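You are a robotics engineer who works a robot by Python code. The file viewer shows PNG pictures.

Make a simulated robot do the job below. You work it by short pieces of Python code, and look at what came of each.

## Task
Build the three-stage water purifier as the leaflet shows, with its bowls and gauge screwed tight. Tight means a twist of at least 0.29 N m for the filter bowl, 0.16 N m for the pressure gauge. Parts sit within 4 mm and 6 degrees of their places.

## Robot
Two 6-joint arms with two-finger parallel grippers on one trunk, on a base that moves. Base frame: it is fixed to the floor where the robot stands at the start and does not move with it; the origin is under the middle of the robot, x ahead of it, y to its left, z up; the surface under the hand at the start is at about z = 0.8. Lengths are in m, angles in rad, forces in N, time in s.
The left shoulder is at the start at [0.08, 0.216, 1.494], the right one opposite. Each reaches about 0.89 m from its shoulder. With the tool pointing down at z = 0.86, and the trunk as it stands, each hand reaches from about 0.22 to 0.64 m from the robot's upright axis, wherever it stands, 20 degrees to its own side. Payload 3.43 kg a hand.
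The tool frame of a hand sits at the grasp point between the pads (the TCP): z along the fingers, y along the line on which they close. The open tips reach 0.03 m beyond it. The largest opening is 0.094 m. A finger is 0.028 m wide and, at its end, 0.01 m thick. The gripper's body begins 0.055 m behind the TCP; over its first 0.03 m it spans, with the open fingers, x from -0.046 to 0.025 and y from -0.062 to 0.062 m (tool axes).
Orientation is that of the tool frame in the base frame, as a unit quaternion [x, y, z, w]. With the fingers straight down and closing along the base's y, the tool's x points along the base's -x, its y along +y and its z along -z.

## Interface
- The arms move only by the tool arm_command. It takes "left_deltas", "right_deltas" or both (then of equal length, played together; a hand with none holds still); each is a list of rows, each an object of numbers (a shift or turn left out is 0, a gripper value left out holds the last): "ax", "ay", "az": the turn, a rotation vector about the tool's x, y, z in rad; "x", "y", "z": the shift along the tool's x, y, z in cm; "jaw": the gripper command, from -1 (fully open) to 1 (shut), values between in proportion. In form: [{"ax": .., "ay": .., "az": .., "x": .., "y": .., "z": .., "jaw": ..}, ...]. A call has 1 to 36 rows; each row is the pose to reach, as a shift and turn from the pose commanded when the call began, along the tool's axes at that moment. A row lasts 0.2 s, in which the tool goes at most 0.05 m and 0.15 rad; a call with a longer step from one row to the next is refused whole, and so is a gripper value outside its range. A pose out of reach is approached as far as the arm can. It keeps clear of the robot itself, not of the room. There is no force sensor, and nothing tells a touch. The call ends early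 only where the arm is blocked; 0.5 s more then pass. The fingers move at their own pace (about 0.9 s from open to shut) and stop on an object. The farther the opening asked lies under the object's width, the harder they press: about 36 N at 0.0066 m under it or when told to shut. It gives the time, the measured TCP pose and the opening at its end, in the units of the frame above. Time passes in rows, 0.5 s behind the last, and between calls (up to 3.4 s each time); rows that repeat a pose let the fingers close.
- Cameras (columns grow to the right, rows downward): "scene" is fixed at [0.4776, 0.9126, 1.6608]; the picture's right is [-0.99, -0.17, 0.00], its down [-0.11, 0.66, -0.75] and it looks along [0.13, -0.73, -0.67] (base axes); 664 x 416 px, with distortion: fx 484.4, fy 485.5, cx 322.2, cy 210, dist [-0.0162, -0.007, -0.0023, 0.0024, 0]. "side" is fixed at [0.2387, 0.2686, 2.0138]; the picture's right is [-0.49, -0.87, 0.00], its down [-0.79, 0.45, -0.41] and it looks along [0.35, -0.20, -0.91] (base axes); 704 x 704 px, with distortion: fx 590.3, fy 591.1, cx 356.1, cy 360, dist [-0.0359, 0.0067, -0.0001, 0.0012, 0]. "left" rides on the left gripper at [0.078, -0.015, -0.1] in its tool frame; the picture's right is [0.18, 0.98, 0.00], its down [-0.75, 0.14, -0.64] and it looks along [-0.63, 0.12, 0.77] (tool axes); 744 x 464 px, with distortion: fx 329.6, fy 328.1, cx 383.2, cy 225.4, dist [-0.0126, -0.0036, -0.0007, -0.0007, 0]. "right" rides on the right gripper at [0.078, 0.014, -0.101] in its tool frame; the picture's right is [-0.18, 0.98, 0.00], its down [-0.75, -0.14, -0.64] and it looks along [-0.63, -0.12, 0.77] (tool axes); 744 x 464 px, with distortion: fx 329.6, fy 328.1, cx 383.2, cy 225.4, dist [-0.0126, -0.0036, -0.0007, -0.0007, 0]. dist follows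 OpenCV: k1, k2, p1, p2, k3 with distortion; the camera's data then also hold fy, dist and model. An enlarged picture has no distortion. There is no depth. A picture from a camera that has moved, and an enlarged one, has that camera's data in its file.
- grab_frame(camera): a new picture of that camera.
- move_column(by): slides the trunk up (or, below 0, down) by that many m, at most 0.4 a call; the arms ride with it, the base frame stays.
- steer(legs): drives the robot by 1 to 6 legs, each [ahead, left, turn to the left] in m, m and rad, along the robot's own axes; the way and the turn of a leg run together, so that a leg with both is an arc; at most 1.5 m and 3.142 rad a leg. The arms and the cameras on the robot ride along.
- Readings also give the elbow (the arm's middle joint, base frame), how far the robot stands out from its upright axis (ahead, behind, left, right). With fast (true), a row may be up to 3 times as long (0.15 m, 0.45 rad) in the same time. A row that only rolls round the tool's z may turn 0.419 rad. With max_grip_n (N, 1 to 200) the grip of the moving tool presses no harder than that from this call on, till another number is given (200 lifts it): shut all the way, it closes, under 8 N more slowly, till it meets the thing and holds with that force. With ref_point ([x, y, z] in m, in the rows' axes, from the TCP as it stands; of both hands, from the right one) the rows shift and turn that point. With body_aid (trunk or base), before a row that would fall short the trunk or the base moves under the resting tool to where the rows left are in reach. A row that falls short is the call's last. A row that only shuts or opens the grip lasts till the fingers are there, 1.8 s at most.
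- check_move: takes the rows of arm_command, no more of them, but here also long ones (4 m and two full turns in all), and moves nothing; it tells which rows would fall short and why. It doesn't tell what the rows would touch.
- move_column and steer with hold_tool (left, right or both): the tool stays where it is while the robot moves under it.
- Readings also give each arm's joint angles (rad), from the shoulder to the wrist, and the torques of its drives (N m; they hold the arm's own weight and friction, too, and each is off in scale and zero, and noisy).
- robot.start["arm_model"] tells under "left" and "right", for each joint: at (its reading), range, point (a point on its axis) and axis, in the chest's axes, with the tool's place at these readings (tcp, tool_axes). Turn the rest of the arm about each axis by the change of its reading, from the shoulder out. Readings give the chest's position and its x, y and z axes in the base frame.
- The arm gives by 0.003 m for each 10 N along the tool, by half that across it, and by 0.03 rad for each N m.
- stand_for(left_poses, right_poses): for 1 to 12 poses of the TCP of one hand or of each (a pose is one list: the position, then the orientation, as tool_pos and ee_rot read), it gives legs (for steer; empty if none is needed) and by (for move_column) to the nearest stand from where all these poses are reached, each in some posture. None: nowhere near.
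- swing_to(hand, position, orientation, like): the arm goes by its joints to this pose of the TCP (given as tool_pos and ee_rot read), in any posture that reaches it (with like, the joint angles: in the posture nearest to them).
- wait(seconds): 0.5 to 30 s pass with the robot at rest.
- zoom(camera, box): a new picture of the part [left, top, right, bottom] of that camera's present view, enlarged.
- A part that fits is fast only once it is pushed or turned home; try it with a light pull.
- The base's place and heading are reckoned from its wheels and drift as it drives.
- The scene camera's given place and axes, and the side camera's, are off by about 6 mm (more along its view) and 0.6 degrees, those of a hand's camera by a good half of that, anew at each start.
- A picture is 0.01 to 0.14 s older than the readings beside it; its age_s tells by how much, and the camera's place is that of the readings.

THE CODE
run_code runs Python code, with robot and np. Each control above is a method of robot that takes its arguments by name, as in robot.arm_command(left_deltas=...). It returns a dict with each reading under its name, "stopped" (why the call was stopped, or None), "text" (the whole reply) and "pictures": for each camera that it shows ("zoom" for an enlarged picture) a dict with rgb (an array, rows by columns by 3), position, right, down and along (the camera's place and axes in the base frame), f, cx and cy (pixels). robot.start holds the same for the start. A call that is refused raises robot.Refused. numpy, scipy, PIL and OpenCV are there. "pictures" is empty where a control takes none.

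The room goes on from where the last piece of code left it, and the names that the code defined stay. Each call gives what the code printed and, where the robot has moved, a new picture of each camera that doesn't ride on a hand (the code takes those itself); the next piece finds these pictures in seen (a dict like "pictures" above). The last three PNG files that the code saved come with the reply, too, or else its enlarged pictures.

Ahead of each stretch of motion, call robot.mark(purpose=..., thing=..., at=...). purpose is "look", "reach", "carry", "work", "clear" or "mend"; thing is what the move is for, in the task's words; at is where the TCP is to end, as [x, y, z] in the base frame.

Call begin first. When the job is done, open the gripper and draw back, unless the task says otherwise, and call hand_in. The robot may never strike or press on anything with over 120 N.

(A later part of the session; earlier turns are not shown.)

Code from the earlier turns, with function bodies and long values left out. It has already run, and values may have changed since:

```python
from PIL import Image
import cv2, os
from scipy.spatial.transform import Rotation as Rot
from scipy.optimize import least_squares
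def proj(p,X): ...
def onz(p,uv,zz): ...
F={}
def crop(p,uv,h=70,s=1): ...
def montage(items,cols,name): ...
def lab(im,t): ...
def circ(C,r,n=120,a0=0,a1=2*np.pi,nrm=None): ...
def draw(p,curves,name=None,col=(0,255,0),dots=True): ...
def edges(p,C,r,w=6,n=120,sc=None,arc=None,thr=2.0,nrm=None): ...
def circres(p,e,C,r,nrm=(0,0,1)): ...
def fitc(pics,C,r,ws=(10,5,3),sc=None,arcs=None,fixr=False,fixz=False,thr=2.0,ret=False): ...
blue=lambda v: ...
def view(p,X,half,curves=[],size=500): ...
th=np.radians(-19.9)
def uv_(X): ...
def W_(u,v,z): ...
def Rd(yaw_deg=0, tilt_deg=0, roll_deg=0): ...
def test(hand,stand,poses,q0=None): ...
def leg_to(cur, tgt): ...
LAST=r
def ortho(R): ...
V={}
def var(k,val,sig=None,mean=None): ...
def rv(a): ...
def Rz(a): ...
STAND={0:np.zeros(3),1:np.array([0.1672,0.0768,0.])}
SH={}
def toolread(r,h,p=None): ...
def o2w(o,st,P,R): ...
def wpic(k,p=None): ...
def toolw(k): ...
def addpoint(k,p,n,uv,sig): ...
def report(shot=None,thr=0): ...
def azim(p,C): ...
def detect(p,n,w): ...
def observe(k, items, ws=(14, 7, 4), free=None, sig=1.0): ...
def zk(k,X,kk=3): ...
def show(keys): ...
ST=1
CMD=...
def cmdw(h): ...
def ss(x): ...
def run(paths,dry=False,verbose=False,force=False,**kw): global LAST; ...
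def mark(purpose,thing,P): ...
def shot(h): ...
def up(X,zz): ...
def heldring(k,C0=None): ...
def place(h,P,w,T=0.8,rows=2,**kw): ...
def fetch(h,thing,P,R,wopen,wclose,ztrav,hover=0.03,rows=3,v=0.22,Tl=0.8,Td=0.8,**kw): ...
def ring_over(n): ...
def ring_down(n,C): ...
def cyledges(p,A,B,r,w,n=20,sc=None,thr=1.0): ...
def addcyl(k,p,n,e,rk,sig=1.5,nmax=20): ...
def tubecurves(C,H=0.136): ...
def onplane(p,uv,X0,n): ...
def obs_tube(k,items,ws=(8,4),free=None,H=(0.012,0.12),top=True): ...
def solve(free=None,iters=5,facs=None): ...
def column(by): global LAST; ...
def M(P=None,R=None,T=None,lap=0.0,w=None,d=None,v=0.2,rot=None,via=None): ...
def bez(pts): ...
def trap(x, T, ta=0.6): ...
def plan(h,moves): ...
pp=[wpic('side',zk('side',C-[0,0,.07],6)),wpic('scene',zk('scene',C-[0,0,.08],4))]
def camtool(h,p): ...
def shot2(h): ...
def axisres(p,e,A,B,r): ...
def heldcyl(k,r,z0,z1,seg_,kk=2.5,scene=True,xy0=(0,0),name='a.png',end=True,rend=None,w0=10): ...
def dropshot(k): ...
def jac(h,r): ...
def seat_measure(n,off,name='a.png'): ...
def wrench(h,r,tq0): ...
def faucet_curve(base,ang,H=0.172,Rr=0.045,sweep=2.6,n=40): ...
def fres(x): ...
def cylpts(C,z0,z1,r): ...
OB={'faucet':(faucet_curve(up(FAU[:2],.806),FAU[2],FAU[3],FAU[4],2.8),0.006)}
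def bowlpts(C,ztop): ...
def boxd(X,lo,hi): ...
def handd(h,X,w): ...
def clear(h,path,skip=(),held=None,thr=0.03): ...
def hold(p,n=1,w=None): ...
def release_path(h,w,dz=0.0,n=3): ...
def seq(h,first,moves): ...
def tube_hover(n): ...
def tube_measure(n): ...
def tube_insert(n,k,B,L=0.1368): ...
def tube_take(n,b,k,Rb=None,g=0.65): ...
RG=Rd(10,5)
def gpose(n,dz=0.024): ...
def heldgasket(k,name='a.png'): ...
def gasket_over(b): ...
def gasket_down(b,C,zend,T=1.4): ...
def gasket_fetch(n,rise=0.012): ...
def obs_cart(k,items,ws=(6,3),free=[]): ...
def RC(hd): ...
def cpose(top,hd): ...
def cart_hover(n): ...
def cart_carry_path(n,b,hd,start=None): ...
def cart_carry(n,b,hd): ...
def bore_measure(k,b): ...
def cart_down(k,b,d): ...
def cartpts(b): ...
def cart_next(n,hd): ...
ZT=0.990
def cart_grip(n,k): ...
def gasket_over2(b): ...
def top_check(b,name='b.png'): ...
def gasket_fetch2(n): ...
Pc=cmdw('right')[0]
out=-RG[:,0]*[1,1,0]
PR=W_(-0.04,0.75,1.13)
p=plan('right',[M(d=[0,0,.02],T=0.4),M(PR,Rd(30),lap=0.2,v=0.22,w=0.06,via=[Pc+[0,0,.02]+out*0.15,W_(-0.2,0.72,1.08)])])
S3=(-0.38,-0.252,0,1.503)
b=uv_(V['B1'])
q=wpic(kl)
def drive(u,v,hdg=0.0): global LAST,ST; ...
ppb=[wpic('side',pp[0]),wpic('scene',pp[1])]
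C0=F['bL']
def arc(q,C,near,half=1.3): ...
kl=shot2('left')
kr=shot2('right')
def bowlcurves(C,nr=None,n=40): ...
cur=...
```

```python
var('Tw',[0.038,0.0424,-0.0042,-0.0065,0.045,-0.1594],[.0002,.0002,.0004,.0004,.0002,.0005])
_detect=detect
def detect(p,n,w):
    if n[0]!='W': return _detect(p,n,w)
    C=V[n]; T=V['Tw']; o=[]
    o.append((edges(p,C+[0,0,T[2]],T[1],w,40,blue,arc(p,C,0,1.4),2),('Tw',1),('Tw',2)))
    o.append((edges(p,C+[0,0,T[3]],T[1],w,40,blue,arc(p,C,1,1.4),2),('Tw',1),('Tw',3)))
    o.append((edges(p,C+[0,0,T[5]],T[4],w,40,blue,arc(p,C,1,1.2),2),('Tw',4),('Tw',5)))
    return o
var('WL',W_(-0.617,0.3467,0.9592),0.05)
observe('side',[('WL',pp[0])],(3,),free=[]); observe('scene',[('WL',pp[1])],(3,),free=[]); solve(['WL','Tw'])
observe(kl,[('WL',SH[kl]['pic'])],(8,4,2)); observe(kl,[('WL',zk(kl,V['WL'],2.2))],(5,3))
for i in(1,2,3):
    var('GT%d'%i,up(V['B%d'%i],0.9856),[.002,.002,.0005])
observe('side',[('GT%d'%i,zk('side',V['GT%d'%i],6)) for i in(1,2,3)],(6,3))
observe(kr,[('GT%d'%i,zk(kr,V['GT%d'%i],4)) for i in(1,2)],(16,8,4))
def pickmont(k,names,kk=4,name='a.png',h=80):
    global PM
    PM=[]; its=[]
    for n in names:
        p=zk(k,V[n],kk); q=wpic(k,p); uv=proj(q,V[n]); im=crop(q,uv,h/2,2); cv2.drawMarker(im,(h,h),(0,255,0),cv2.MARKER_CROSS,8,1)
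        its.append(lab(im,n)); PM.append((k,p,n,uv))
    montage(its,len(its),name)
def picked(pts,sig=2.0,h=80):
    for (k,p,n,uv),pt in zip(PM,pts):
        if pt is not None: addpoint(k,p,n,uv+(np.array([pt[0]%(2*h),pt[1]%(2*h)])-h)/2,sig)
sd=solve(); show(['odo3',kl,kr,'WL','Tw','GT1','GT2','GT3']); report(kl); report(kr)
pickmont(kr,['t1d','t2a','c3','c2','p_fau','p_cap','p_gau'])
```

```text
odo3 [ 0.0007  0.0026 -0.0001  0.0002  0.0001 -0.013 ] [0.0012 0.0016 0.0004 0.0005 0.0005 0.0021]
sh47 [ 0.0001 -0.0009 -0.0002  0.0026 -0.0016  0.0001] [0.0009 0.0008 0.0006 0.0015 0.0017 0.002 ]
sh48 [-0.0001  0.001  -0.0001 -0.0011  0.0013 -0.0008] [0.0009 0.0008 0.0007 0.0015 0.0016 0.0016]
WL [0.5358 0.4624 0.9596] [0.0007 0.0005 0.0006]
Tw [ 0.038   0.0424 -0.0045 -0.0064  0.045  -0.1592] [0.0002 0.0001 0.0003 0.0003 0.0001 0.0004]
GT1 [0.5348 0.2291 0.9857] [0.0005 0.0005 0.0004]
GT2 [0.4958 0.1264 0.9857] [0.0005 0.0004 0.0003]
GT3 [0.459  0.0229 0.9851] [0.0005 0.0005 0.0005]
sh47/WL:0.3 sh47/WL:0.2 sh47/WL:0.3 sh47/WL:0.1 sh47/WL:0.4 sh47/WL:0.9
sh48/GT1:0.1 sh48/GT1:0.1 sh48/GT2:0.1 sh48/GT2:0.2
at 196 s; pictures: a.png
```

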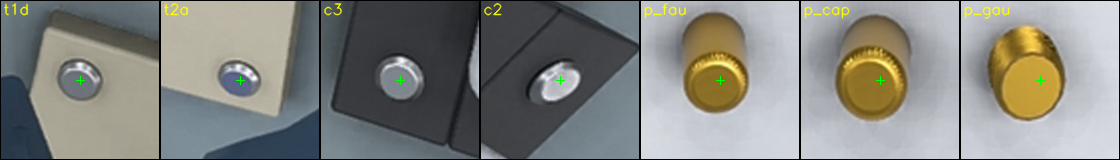

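```python
picked([(79,80),(239,81),(398,79),(559,82),(715,85),(871,85),(1031,85)],2.0)
sd=solve(); show(['odo3','p_fau','p_cap','p_gau'])
CMD['left'][0]=CMD['left'][0]+W_(-0.0005,-0.002,0); 
for h in CMD: CMD[h][1]=rv([0,-0.001,-0.003])@CMD[h][1]
P,R=toolw(kl); print('tool-cmd',uv_(P-cmdw('left')[0]))
KZ=0.0325
GB=V['WL']+[0,0,KZ]
mark('reach','filter bowl',GB)
p=plan('left',[M(up(GB,1.03),Rd(163),T=0.8),M(GB,T=1.0,lap=0.4)])
run({'left':hold(hold(p),5,0.0)},max_grip_n=16)
k=shot('left'); P,R=toolw(k)
def heldbowl(k,name='a.png',fixed=('scene','side'),x0=None):
    P,R=toolw(k); T=V['Tw']; x=np.r_[P+R@np.array([0,0,KZ]),0,0] if x0 is None else np.array(x0)
    pics=[wpic(k,zk(k,x[:3],1.6))]+[wpic(c,zk(c,x[:3]-[0,0,.075],4 if c=='scene' else 6)) for c in fixed]
    for w in(12,6,3):
        nr=np.r_[x[3:],1]; nr/=np.linalg.norm(nr); E=[]
        for q in pics:
            for r,dz,near,half in((T[1],T[2],0,1.4),(T[1],T[3],1,1.4),(T[4],T[5],1,1.2)):
                c=x[:3]+nr*dz; e=edges(q,c,r,w,40,blue,arc(q,c,near,half),3,nrm=nr)
                if len(e)>1: E.append((q,e,r,dz))
        def res(y):
            nr=np.r_[y[3:],1]; nr/=np.linalg.norm(nr)
            return np.concatenate([circres(q,e,y[:3]+nr*dz,r,nr) for q,e,r,dz in E]+[y[3:]/0.02])
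        s=least_squares(res,x,loss='cauchy',f_scale=max(1,w/4),x_scale=.001); x=s.x
    nr=np.r_[x[3:],1]; nr/=np.linalg.norm(nr)
    print('lid in tool',R.T@(x[:3]-P),'tilt(uv)',uv_(nr)[:2],[(q['shot'][:3],len(e),int((np.abs(circres(q,e,x[:3]+nr*dz,r,nr))<1.2).sum())) for q,e,r,dz in E])
    cur=[circ(x[:3]+nr*dz,r,40,nrm=nr) for r,dz in((T[0],0),(T[4],T[5]))]
    ims=[cv2.resize(draw(q,cur),None,fx=460/q['rgb'].shape[0],fy=460/q['rgb'].shape[0]) for q in pics]
    Image.fromarray(np.concatenate([i[:459] for i in ims],1)).save(name)
    return x[:3],nr
C,nr=heldbowl(k)
```

```text
odo3 [ 0.0008  0.003  -0.0001  0.0003  0.0002 -0.0134] [0.0012 0.0015 0.0004 0.0005 0.0005 0.0019]
p_fau [ 0.4629 -0.0797  0.855 ] [0.0005 0.0005 0.0005]
p_cap [ 0.4064 -0.1172  0.8554] [0.0005 0.0006 0.0009]
p_gau [ 0.3915 -0.048   0.8508] [0.0005 0.0006 0.0008]
tool-cmd [ 0.0003 -0.0006  0.0001]
left: 13 rows, step 0.015 m 0.001 rad, margin 0.14 j6 row 1, ikerr 0.0000, qend [ 0.04  0.53  0.    1.12  0.   -1.65  2.8 ]
t=200.4 left err mm(uvz) [ 0.1  2.  -1.7] mrad [ 0.4  0.4 -2.8] w 0.0398 tq [0.89, 20.24, 0.87, 8.97, 0.21, -0.03, 0.09] chest z 1.504
lid in tool [-0.0013 -0.      0.0308] tilt(uv) [-0.0008  0.0019] [('sh4', 17, 17), ('sh4', 40, 33), ('sh4', 20, 11), ('sce', 14, 14), ('sce', 40, 40), ('sce', 40, 40), ('sid', 40, 39), ('sid', 40, 40)]
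at 200 s; pictures: scene, side, a.png
```

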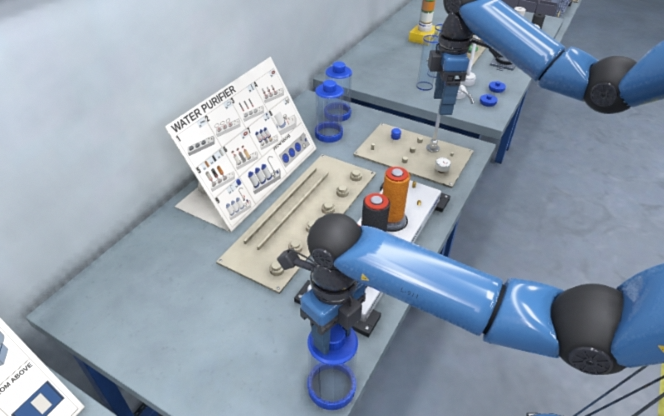

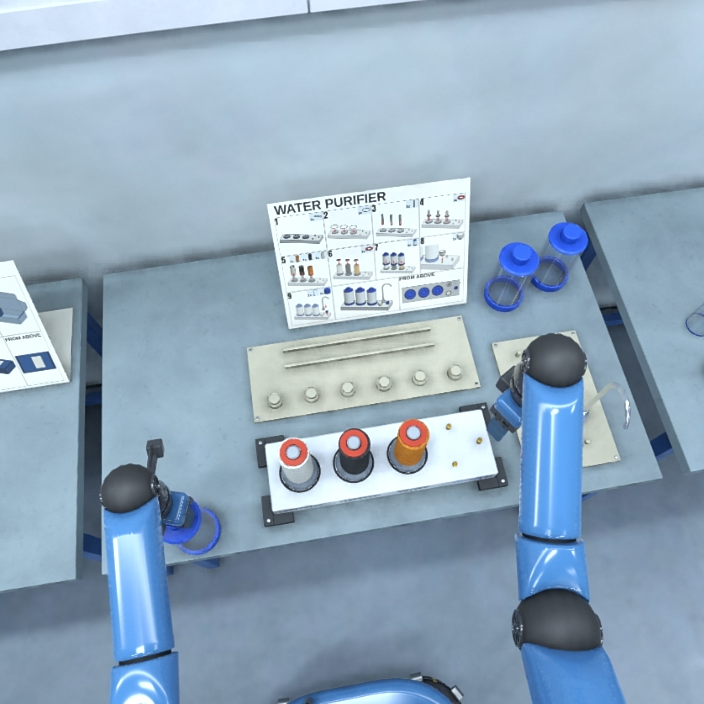

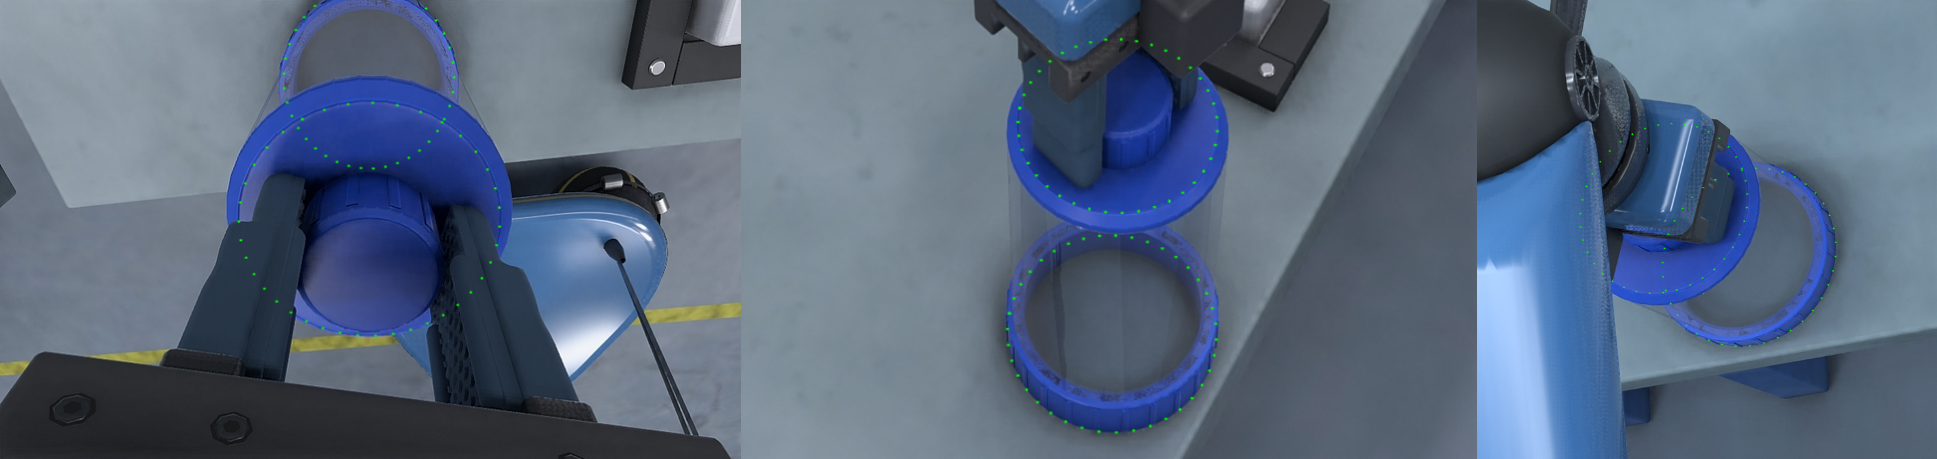

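```python
OB.pop('bL'); P,R=toolw(k); offB=R.T@(C-P); HB=0.1597
RB=Rd(145); T=up(V['B1'],ZT+0.012+HB)-RB@offB
mark('carry','filter bowl',up(T,1.04))
p=plan('left',[M(d=[0,0,0.04],T=0.8),M(T+[0,0,.006],RB,lap=0.6,v=0.16,via=[W_(-0.615,0.43,1.12),W_(-0.59,0.465,1.21),W_(-0.50,0.455,1.205)]),M(T,T=0.4,lap=0.2)])
p=hold(p); res=clear('left',p,held=(offB,.046,-HB,0),thr=.05); assert min(v[0] for v in res.values())>0.008
run({'left':p},verbose=True)
k=shot('left'); C,nr=heldbowl(k); print('ring bottom - boss',uv_(C-nr*HB-V['B1']))
```

```text
clear left M1/held 13mm@17; M2/held 41mm@18
1 [-0.6172  0.3464  0.9982] 0.0 [ 0.04  0.52  0.    1.15  0.   -1.67  2.8 ] elb [-0.605  0.024  1.208]
2 [-0.6171  0.3482  1.014 ] 0.0 [ 0.04  0.53  0.    1.19  0.   -1.72  2.8 ] elb [-0.605  0.026  1.209]
3 [-0.6167  0.3584  1.039 ] 0.0 [ 0.04  0.57  0.    1.2   0.   -1.77  2.79] elb [-0.606  0.037  1.218]
4 [-0.6149  0.3762  1.066 ] 0.0 [ 0.04  0.63  0.    1.17  0.   -1.8   2.77] elb [-0.605  0.056  1.234]
5 [-0.6112  0.3943  1.0897] 0.0 [ 0.03  0.7   0.    1.12  0.   -1.82  2.75] elb [-0.604  0.075  1.252]
6 [-0.6047  0.4111  1.1139] 0.0 [ 0.02  0.78  0.    1.06  0.   -1.84  2.74] elb [-0.602  0.092  1.271]
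7 [-0.5944  0.4258  1.1379] 0.0 [-0.    0.84  0.    1.01  0.   -1.85  2.73] elb [-0.597  0.107  1.291]
8 [-0.5786  0.4378  1.1605] 0.0 [-0.03  0.91  0.    0.96  0.   -1.86  2.73] elb [-0.59  0.12  1.31]
9 [-0.5565  0.4455  1.1792] 0.0 [-0.06  0.96  0.    0.92  0.   -1.87  2.74] elb [-0.578  0.129  1.326]
10 [-0.5294  0.4483  1.1917] 0.0 [-0.1   0.99  0.    0.89  0.   -1.88  2.75] elb [-0.565  0.134  1.336]
11 [-0.5001  0.4468  1.1984] 0.0 [-0.15  1.    0.    0.88  0.   -1.88  2.77] elb [-0.549  0.135  1.341]
12 [-0.4704  0.4425  1.2008] 0.0 [-0.2   1.01  0.    0.88  0.   -1.89  2.79] elb [-0.534  0.133  1.343]
13 [-0.4409  0.4364  1.2008] 0.0 [-0.24  1.01  0.    0.87  0.   -1.88  2.81] elb [-0.519  0.13   1.343]
14 [-0.4143  0.4296  1.1996] 0.0 [-0.29  1.01  0.    0.87  0.   -1.88  2.83] elb [-0.506  0.127  1.343]
15 [-0.3999  0.4255  1.1987] 0.0 [-0.31  1.01  0.    0.86  0.   -1.88  2.84] elb [-0.498  0.125  1.344]
16 [-0.3974  0.4248  1.1955] 0.0 [-0.31  1.01  0.    0.86  0.   -1.87  2.84] elb [-0.497  0.124  1.343]
17 [-0.3974  0.4248  1.1925] 0.0 [-0.31  1.01  0.    0.85  0.   -1.86  2.84] elb [-0.497  0.124  1.342]
18 [-0.3974  0.4248  1.1925] 0.0 [-0.31  1.01  0.    0.85  0.   -1.86  2.84] elb [-0.497  0.124  1.342]
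left: 18 rows, step 0.032 m 0.026 rad, margin 0.12 j6 row 12, ikerr 0.0000, qend [-0.31  1.01  0.    0.85  0.   -1.86  2.84]
t=204.3 left err mm(uvz) [-0.4  0.5 -0.3] mrad [ 1.5 -1.4 -2.4] w 0.0398 tq [0.92, 27.79, 0.88, 8.79, 0.2, 0.0, 0.17] chest z 1.504
lid in tool [-0.0018 -0.001   0.0313] tilt(uv) [-0.0014 -0.0011] [('sh5', 17, 14), ('sh5', 28, 5), ('sh5', 15, 9), ('sce', 16, 15), ('sce', 40, 40), ('sce', 40, 40), ('sid', 27, 26), ('sid', 38, 38)]
ring bottom - boss [-0.0012  0.001   0.1482]
at 204 s; pictures: scene, side, a.png
```

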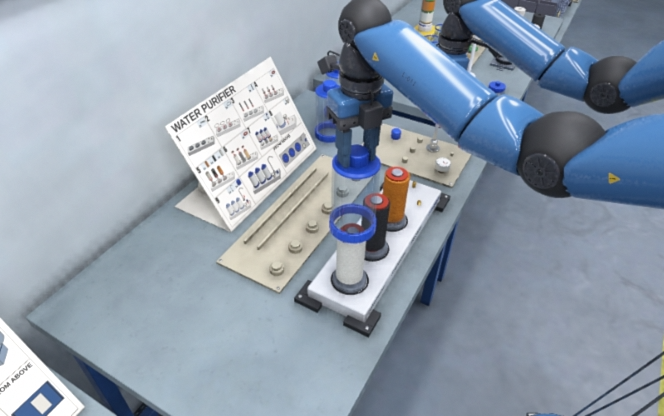

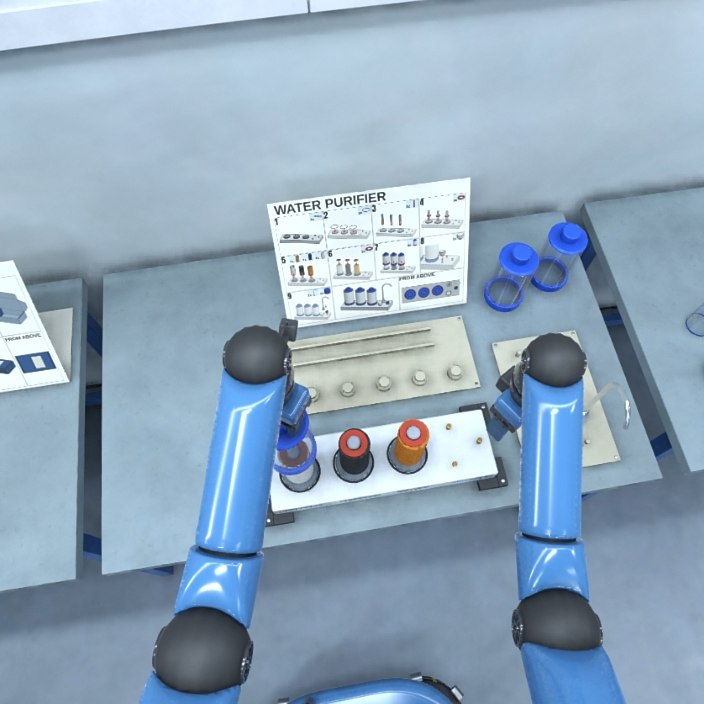

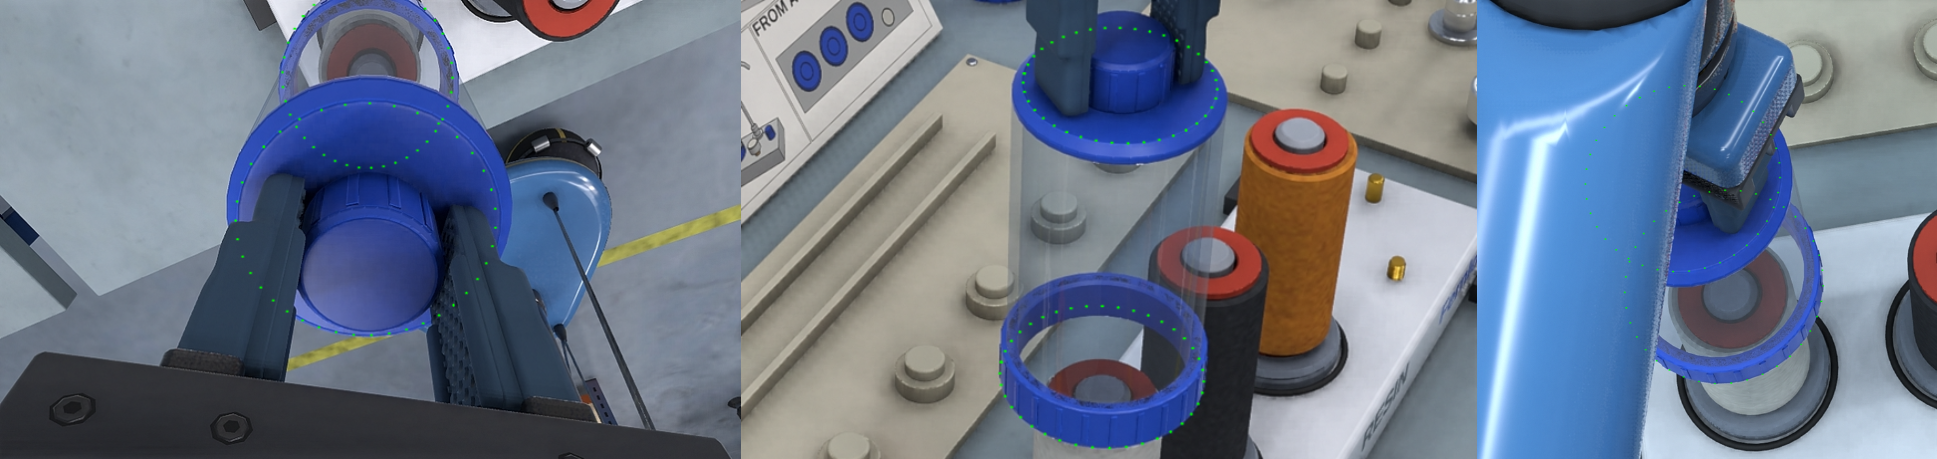

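```python
column(-0.14)
k=shot('left'); C,nr=heldbowl(k); print('ring bottom - boss',uv_(C-nr*HB-V['B1'])); print(LAST['text'])
```

```text
left err mm [-0.7  0.1 -0.3]
right err mm [-2.3  0.5 -0.9]
t 206.6 chest [-0.1209, 0.4455, 1.3637] [-0.695, 0.145] None
lid in tool [-0.001  -0.0003  0.0302] tilt(uv) [-0.0022 -0.0021] [('sh5', 18, 17), ('sh5', 40, 31), ('sh5', 15, 9), ('sce', 17, 15), ('sce', 40, 38), ('sce', 40, 40), ('sid', 25, 17), ('sid', 34, 34)]
ring bottom - boss [-0.0007  0.0012  0.0093]
t: 206.6
left_tool_pos: [0.5368, 0.2349, 1.0522]
left_ee_rot: [0.89, -0.456, 0.0, 0.0]
left_gripper_width: 0.0398
left_joint angles: [-0.312, 1.009, 0.0, 0.853, -0.002, -1.862, 2.843]
left_joint torques: [0.15, 26.75, 0.86, 8.85, 0.13, 0.1, 0.12]
left_elbow: [0.2853, 0.4279, 1.2026]
right_tool_pos: [0.3802, -0.0932, 0.9894]
right_ee_rot: [-0.095, 0.996, 0.001, 0.001]
right_gripper_width: 0.0602
right_joint angles: [0.22, 0.745, 0.0, 1.168, 0.002, -1.911, -0.744]
right_joint torques: [-0.21, 19.53, 0.3, 7.08, -0.13, 0.06, 0.04]
right_elbow: [0.117, 0.069, 1.1214]
trunk travel left (down, up): [-0.695, 0.145]
robot x, y, heading: [-0.1226, 0.4452, -0.333]
stands out: [0.789, 0.382, 0.383, 0.397]
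chest position: [-0.1209, 0.4455, 1.3637]
chest axes: [[0.9443, -0.3291, -0.0005], [0.3291, 0.9443, 0.0], [0.0005, -0.0002, 1.0]]
at 207 s; pictures: scene, side, a.png
```

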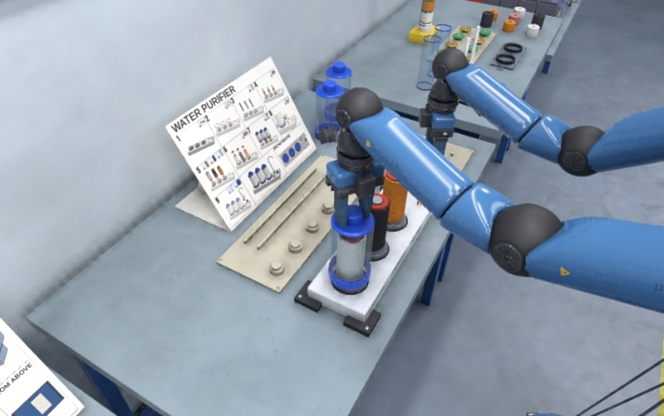

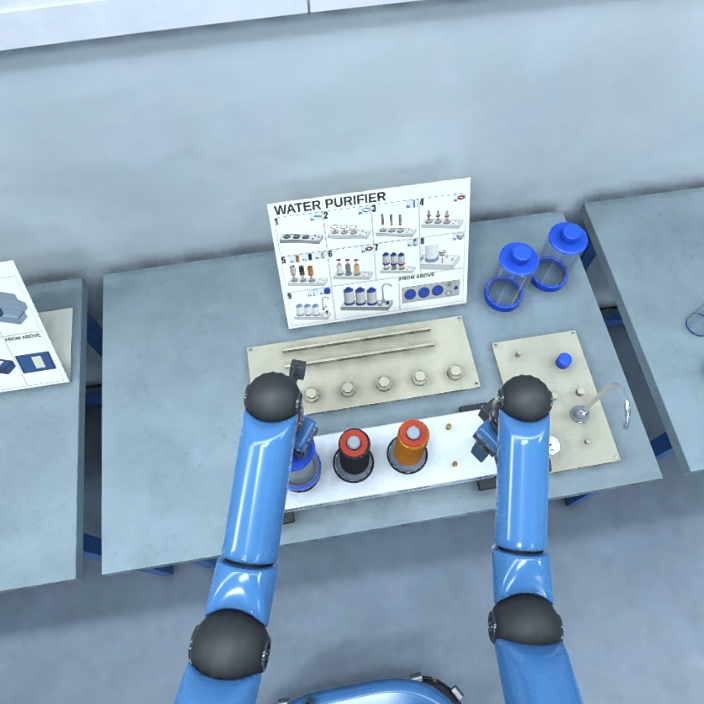

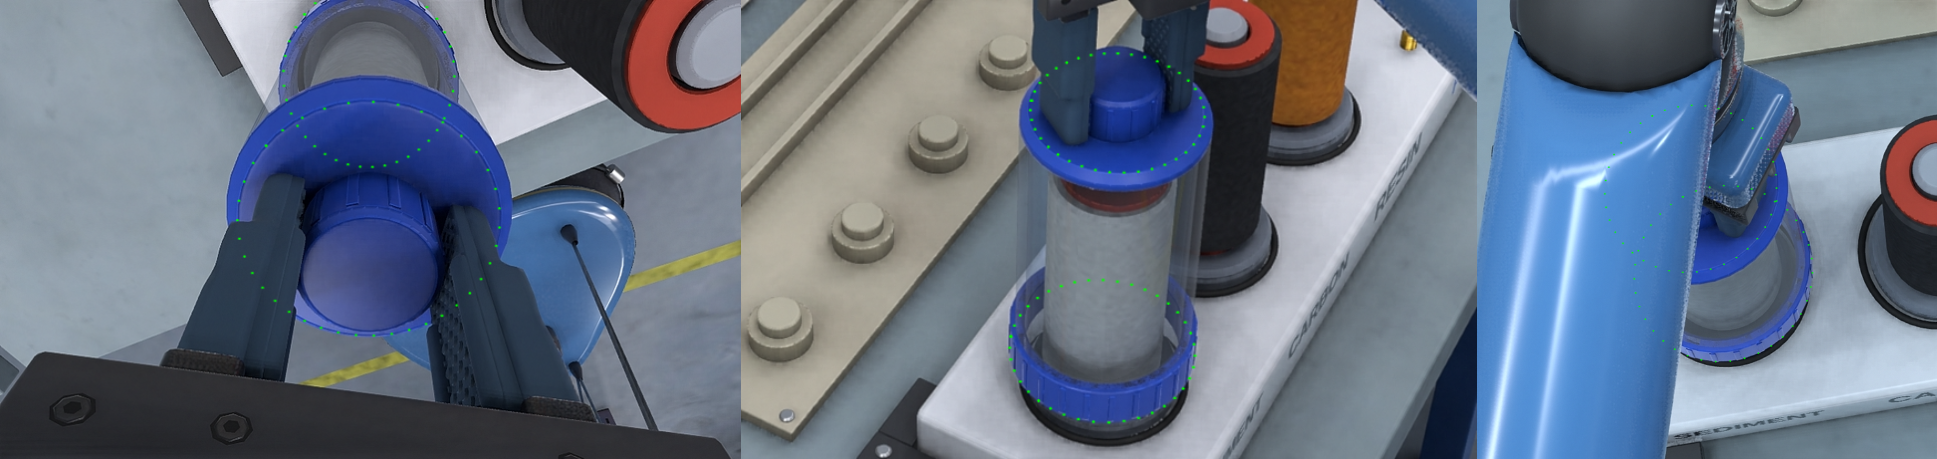

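```python
tqB=np.array(LAST['left_joint torques']); d=V['B1']-(C-nr*HB)
p=plan('left',[M(d=[d[0],d[1],0],T=0.4),M(d=[0,0,d[2]-0.0065],T=1.2,lap=0.2)])
run({'left':hold(p)}); print('force',wrench('left',LAST,tqB))
k=shot('left'); C,nr=heldbowl(k); print('ring bottom - boss',uv_(C-nr*HB-V['B1']))
def ringview(b,name='b.png'):
    q=wpic('scene',zk('scene',V[b],6)); v1=view(q,V[b]+[0,0,-.004],.055,[],640)['im']
    q=wpic('side',zk('side',V[b],6)); v2=view(q,V[b]+[0,0,-.004],.055,[],640)['im']
    montage([v1,v2],2,name)
ringview('B1')
```

```text
left: 8 rows, step 0.005 m 0.000 rad, margin 0.14 j6 row 2, ikerr 0.0000, qend [-0.32  0.99  0.    0.83  0.   -1.83  2.85]
t=208.3 left err mm(uvz) [-0.2  1.1  5.8] mrad [-1.  -3.9 -2.7] w 0.0398 tq [0.03, 19.81, 0.81, 5.09, 0.27, -0.23, 0.17] chest z 1.364
force [  0.71  -0.52 -10.53   0.06   0.5    0.05]
lid in tool [-0.0014  0.0002  0.0315] tilt(uv) [0.0003 0.0007] [('sh5', 17, 9), ('sh5', 40, 31), ('sh5', 20, 8), ('sce', 16, 13), ('sce', 40, 40), ('sce', 40, 40), ('sid', 25, 25), ('sid', 32, 31)]
ring bottom - boss [-0.      0.     -0.0017]
at 208 s; pictures: scene, side, a.png, b.png
```

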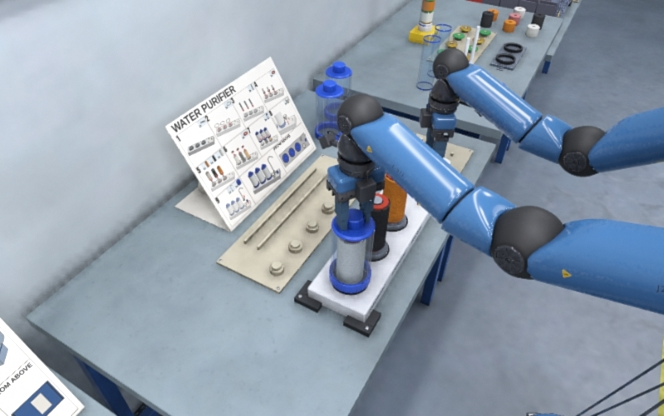

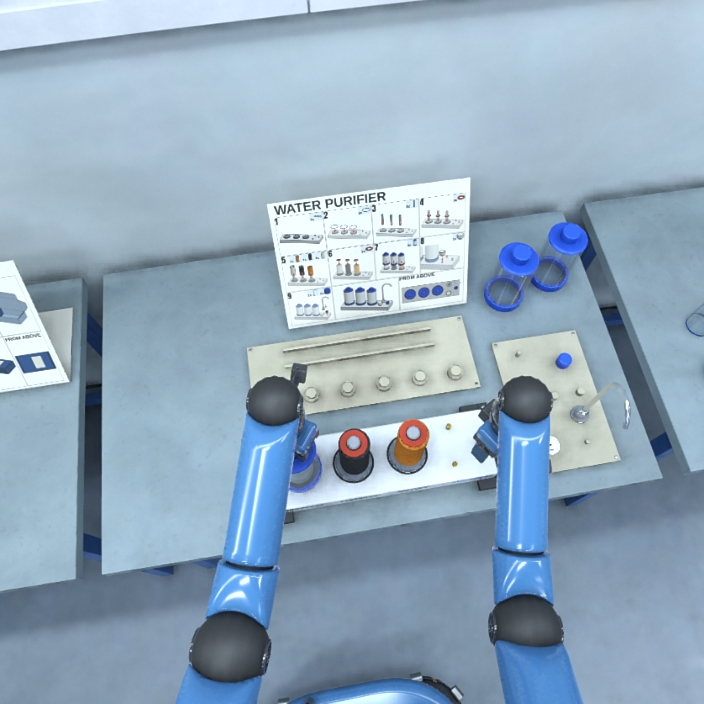

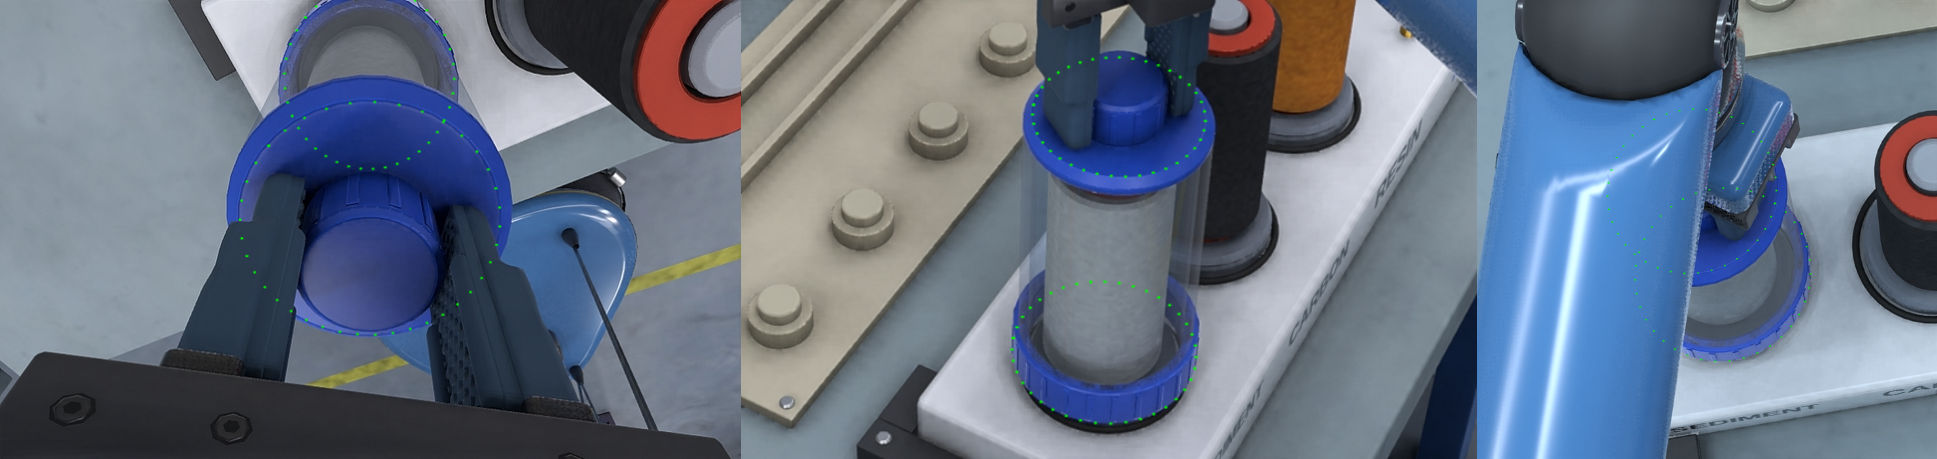

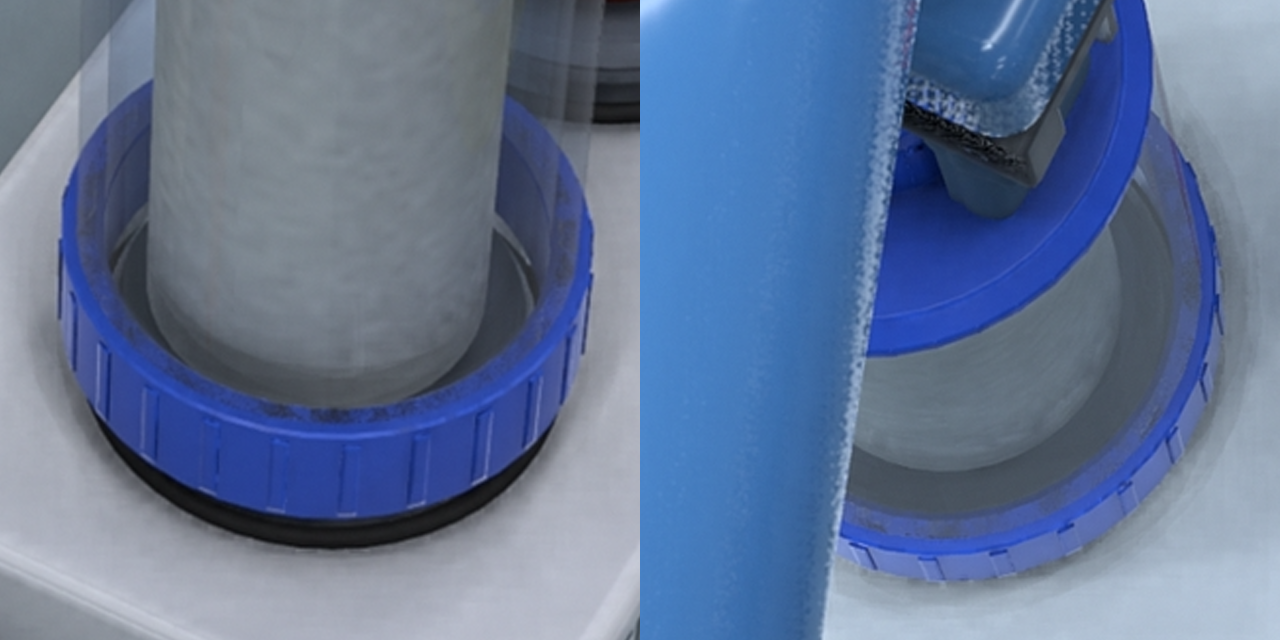

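```python
def twist(h,ang,off=(0,0),step=0.3,w=None,pre=0,post=1,**kw):
    global LAST
    n=max(1,int(np.ceil(abs(ang)/step))+1); a=[]
    for i in range(1,n+1):
        x=i/n; a.append(ang*(trap(x,n*0.2,0.3) if n>3 else x))
    st=np.abs(np.diff(np.r_[0,a])).max(); assert st<0.415,st
    w=CMD[h][2] if w is None else w; jaw=float(np.clip(1-w/0.047,-1,1))
    rows=[dict(az=float(x),jaw=jaw) for x in [0]*pre+a+[a[-1]]*post]
    args={h+'_deltas':rows}
    if np.hypot(*off[:2])>0.0003: args['ref_point']=[float(off[0]),float(off[1]),0.0]; o=np.r_[off[:2],0]
    else: o=np.zeros(3)
    r=robot.arm_command(**args,**kw); LAST=r
    P,R=CMD[h][:2]; R2=R@Rz(ang); CMD[h]=[P+R@o-R2@o,R2,w]
    Pm,Rm=toolread(r,h)
    print(f"t={r['t']} err mm",(uv_(Pm-CMD[h][0])*1000).round(1),'mrad',(Rot.from_matrix(Rm@R2.T).as_rotvec()*1000).round(1),'w',r[h+'_gripper_width'],'tq',r[h+'_joint torques'],'q7',r[h+'_joint angles'][6],r['stopped'])
    return r
def knobview(h,k):
    P,R=toolw(k); return zk(k,P+R@np.array([0.015,0,.02]),4)['rgb']
KV=[knobview('left',k)]
offB=np.array([-0.0013,0,0.031])
mark('work','filter bowl',cmdw('left')[0])
twist('left',1.6,offB)
k=shot('left'); C,nr=heldbowl(k); print('ring bottom - boss',uv_(C-nr*HB-V['B1'])); KV.append(knobview('left',k)); montage(KV[-2:],2,'b.png')
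```

```text
t=210.1 err mm [0.4 0.7 3.3] mrad [ 0.6 -5.9  1.3] w 0.0398 tq [-0.95, 21.26, 0.89, 5.71, 0.38, -0.08, 0.05] q7 1.25 None
lid in tool [-0.002  -0.0004  0.0313] tilt(uv) [0.0024 0.0005] [('sh5', 18, 17), ('sh5', 29, 14), ('sh5', 17, 9), ('sce', 21, 18), ('sce', 40, 40), ('sce', 40, 40), ('sid', 3, 1), ('sid', 24, 13), ('sid', 33, 32)]
ring bottom - boss [ 0.0003  0.0001 -0.0033]
at 210 s; pictures: scene, side, a.png, b.png
```

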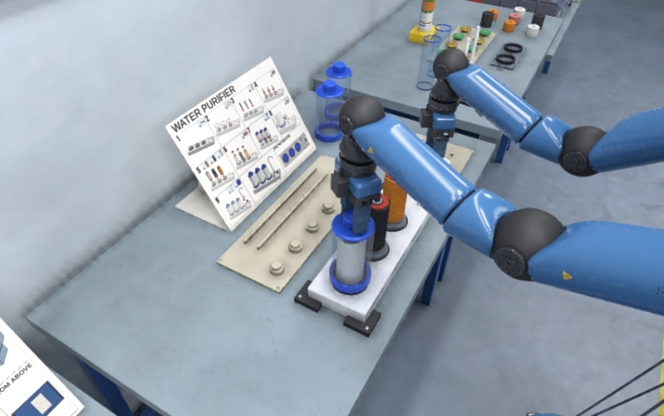

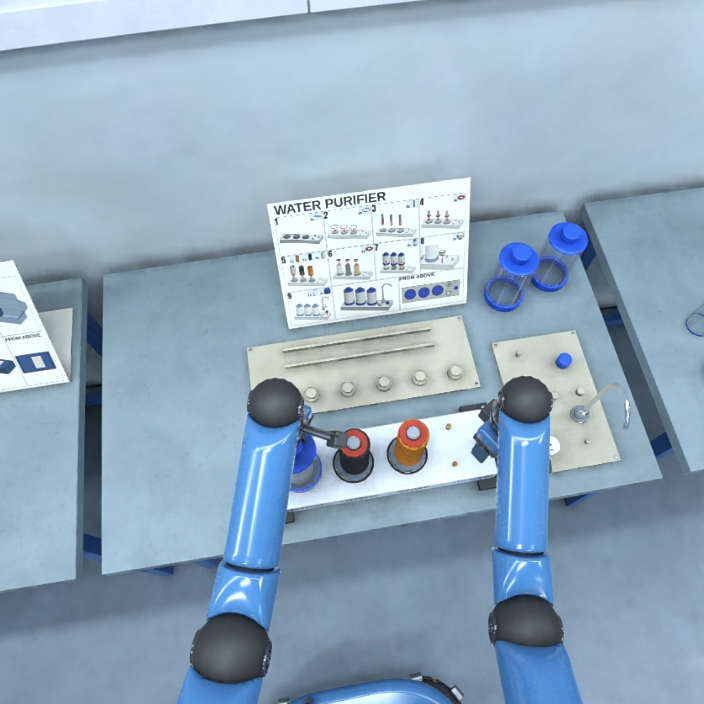

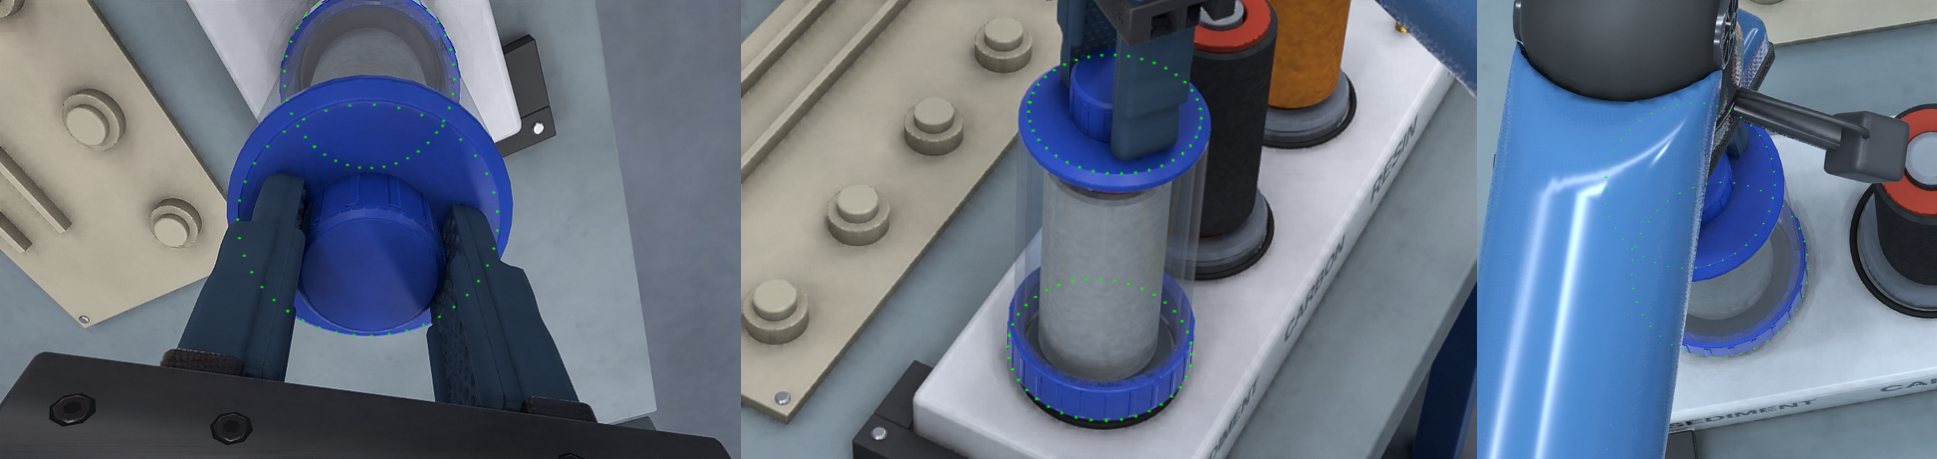

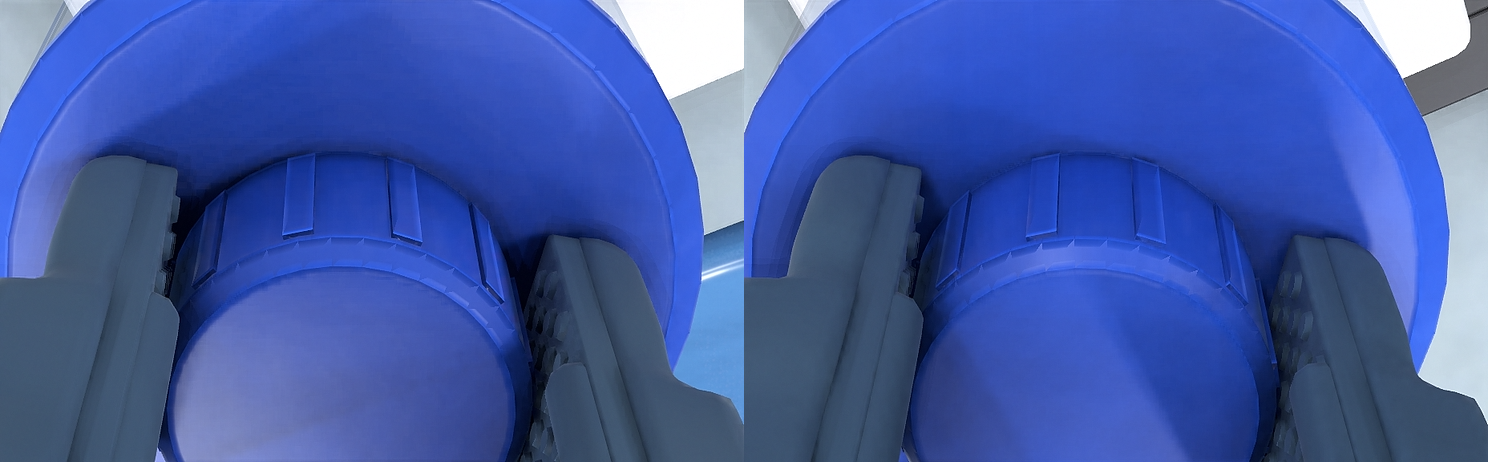

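```python
twist('left',4.1,offB,step=0.33)
k=shot('left'); C,nr=heldbowl(k); print('ring bottom - boss',uv_(C-nr*HB-V['B1'])); KV.append(knobview('left',k)); montage(KV[-2:],2,'b.png'); ringview('B1','c.png')
```

```text
t=213.2 err mm [0.  0.6 2. ] mrad [-1.1  2.1 -5.1] w 0.0398 tq [0.28, 22.9, 0.87, 6.48, 0.21, -0.47, 0.07] q7 -2.861 None
lid in tool [-0.0011 -0.0004  0.0307] tilt(uv) [ 0.0008 -0.0002] [('sh5', 19, 14), ('sh5', 39, 31), ('sh5', 16, 8), ('sce', 23, 22), ('sce', 40, 27), ('sce', 40, 39), ('sid', 4, 1), ('sid', 26, 26), ('sid', 33, 33)]
ring bottom - boss [ 0.0001 -0.0003 -0.0047]
at 213 s; pictures: scene, side, a.png, b.png, c.png
```

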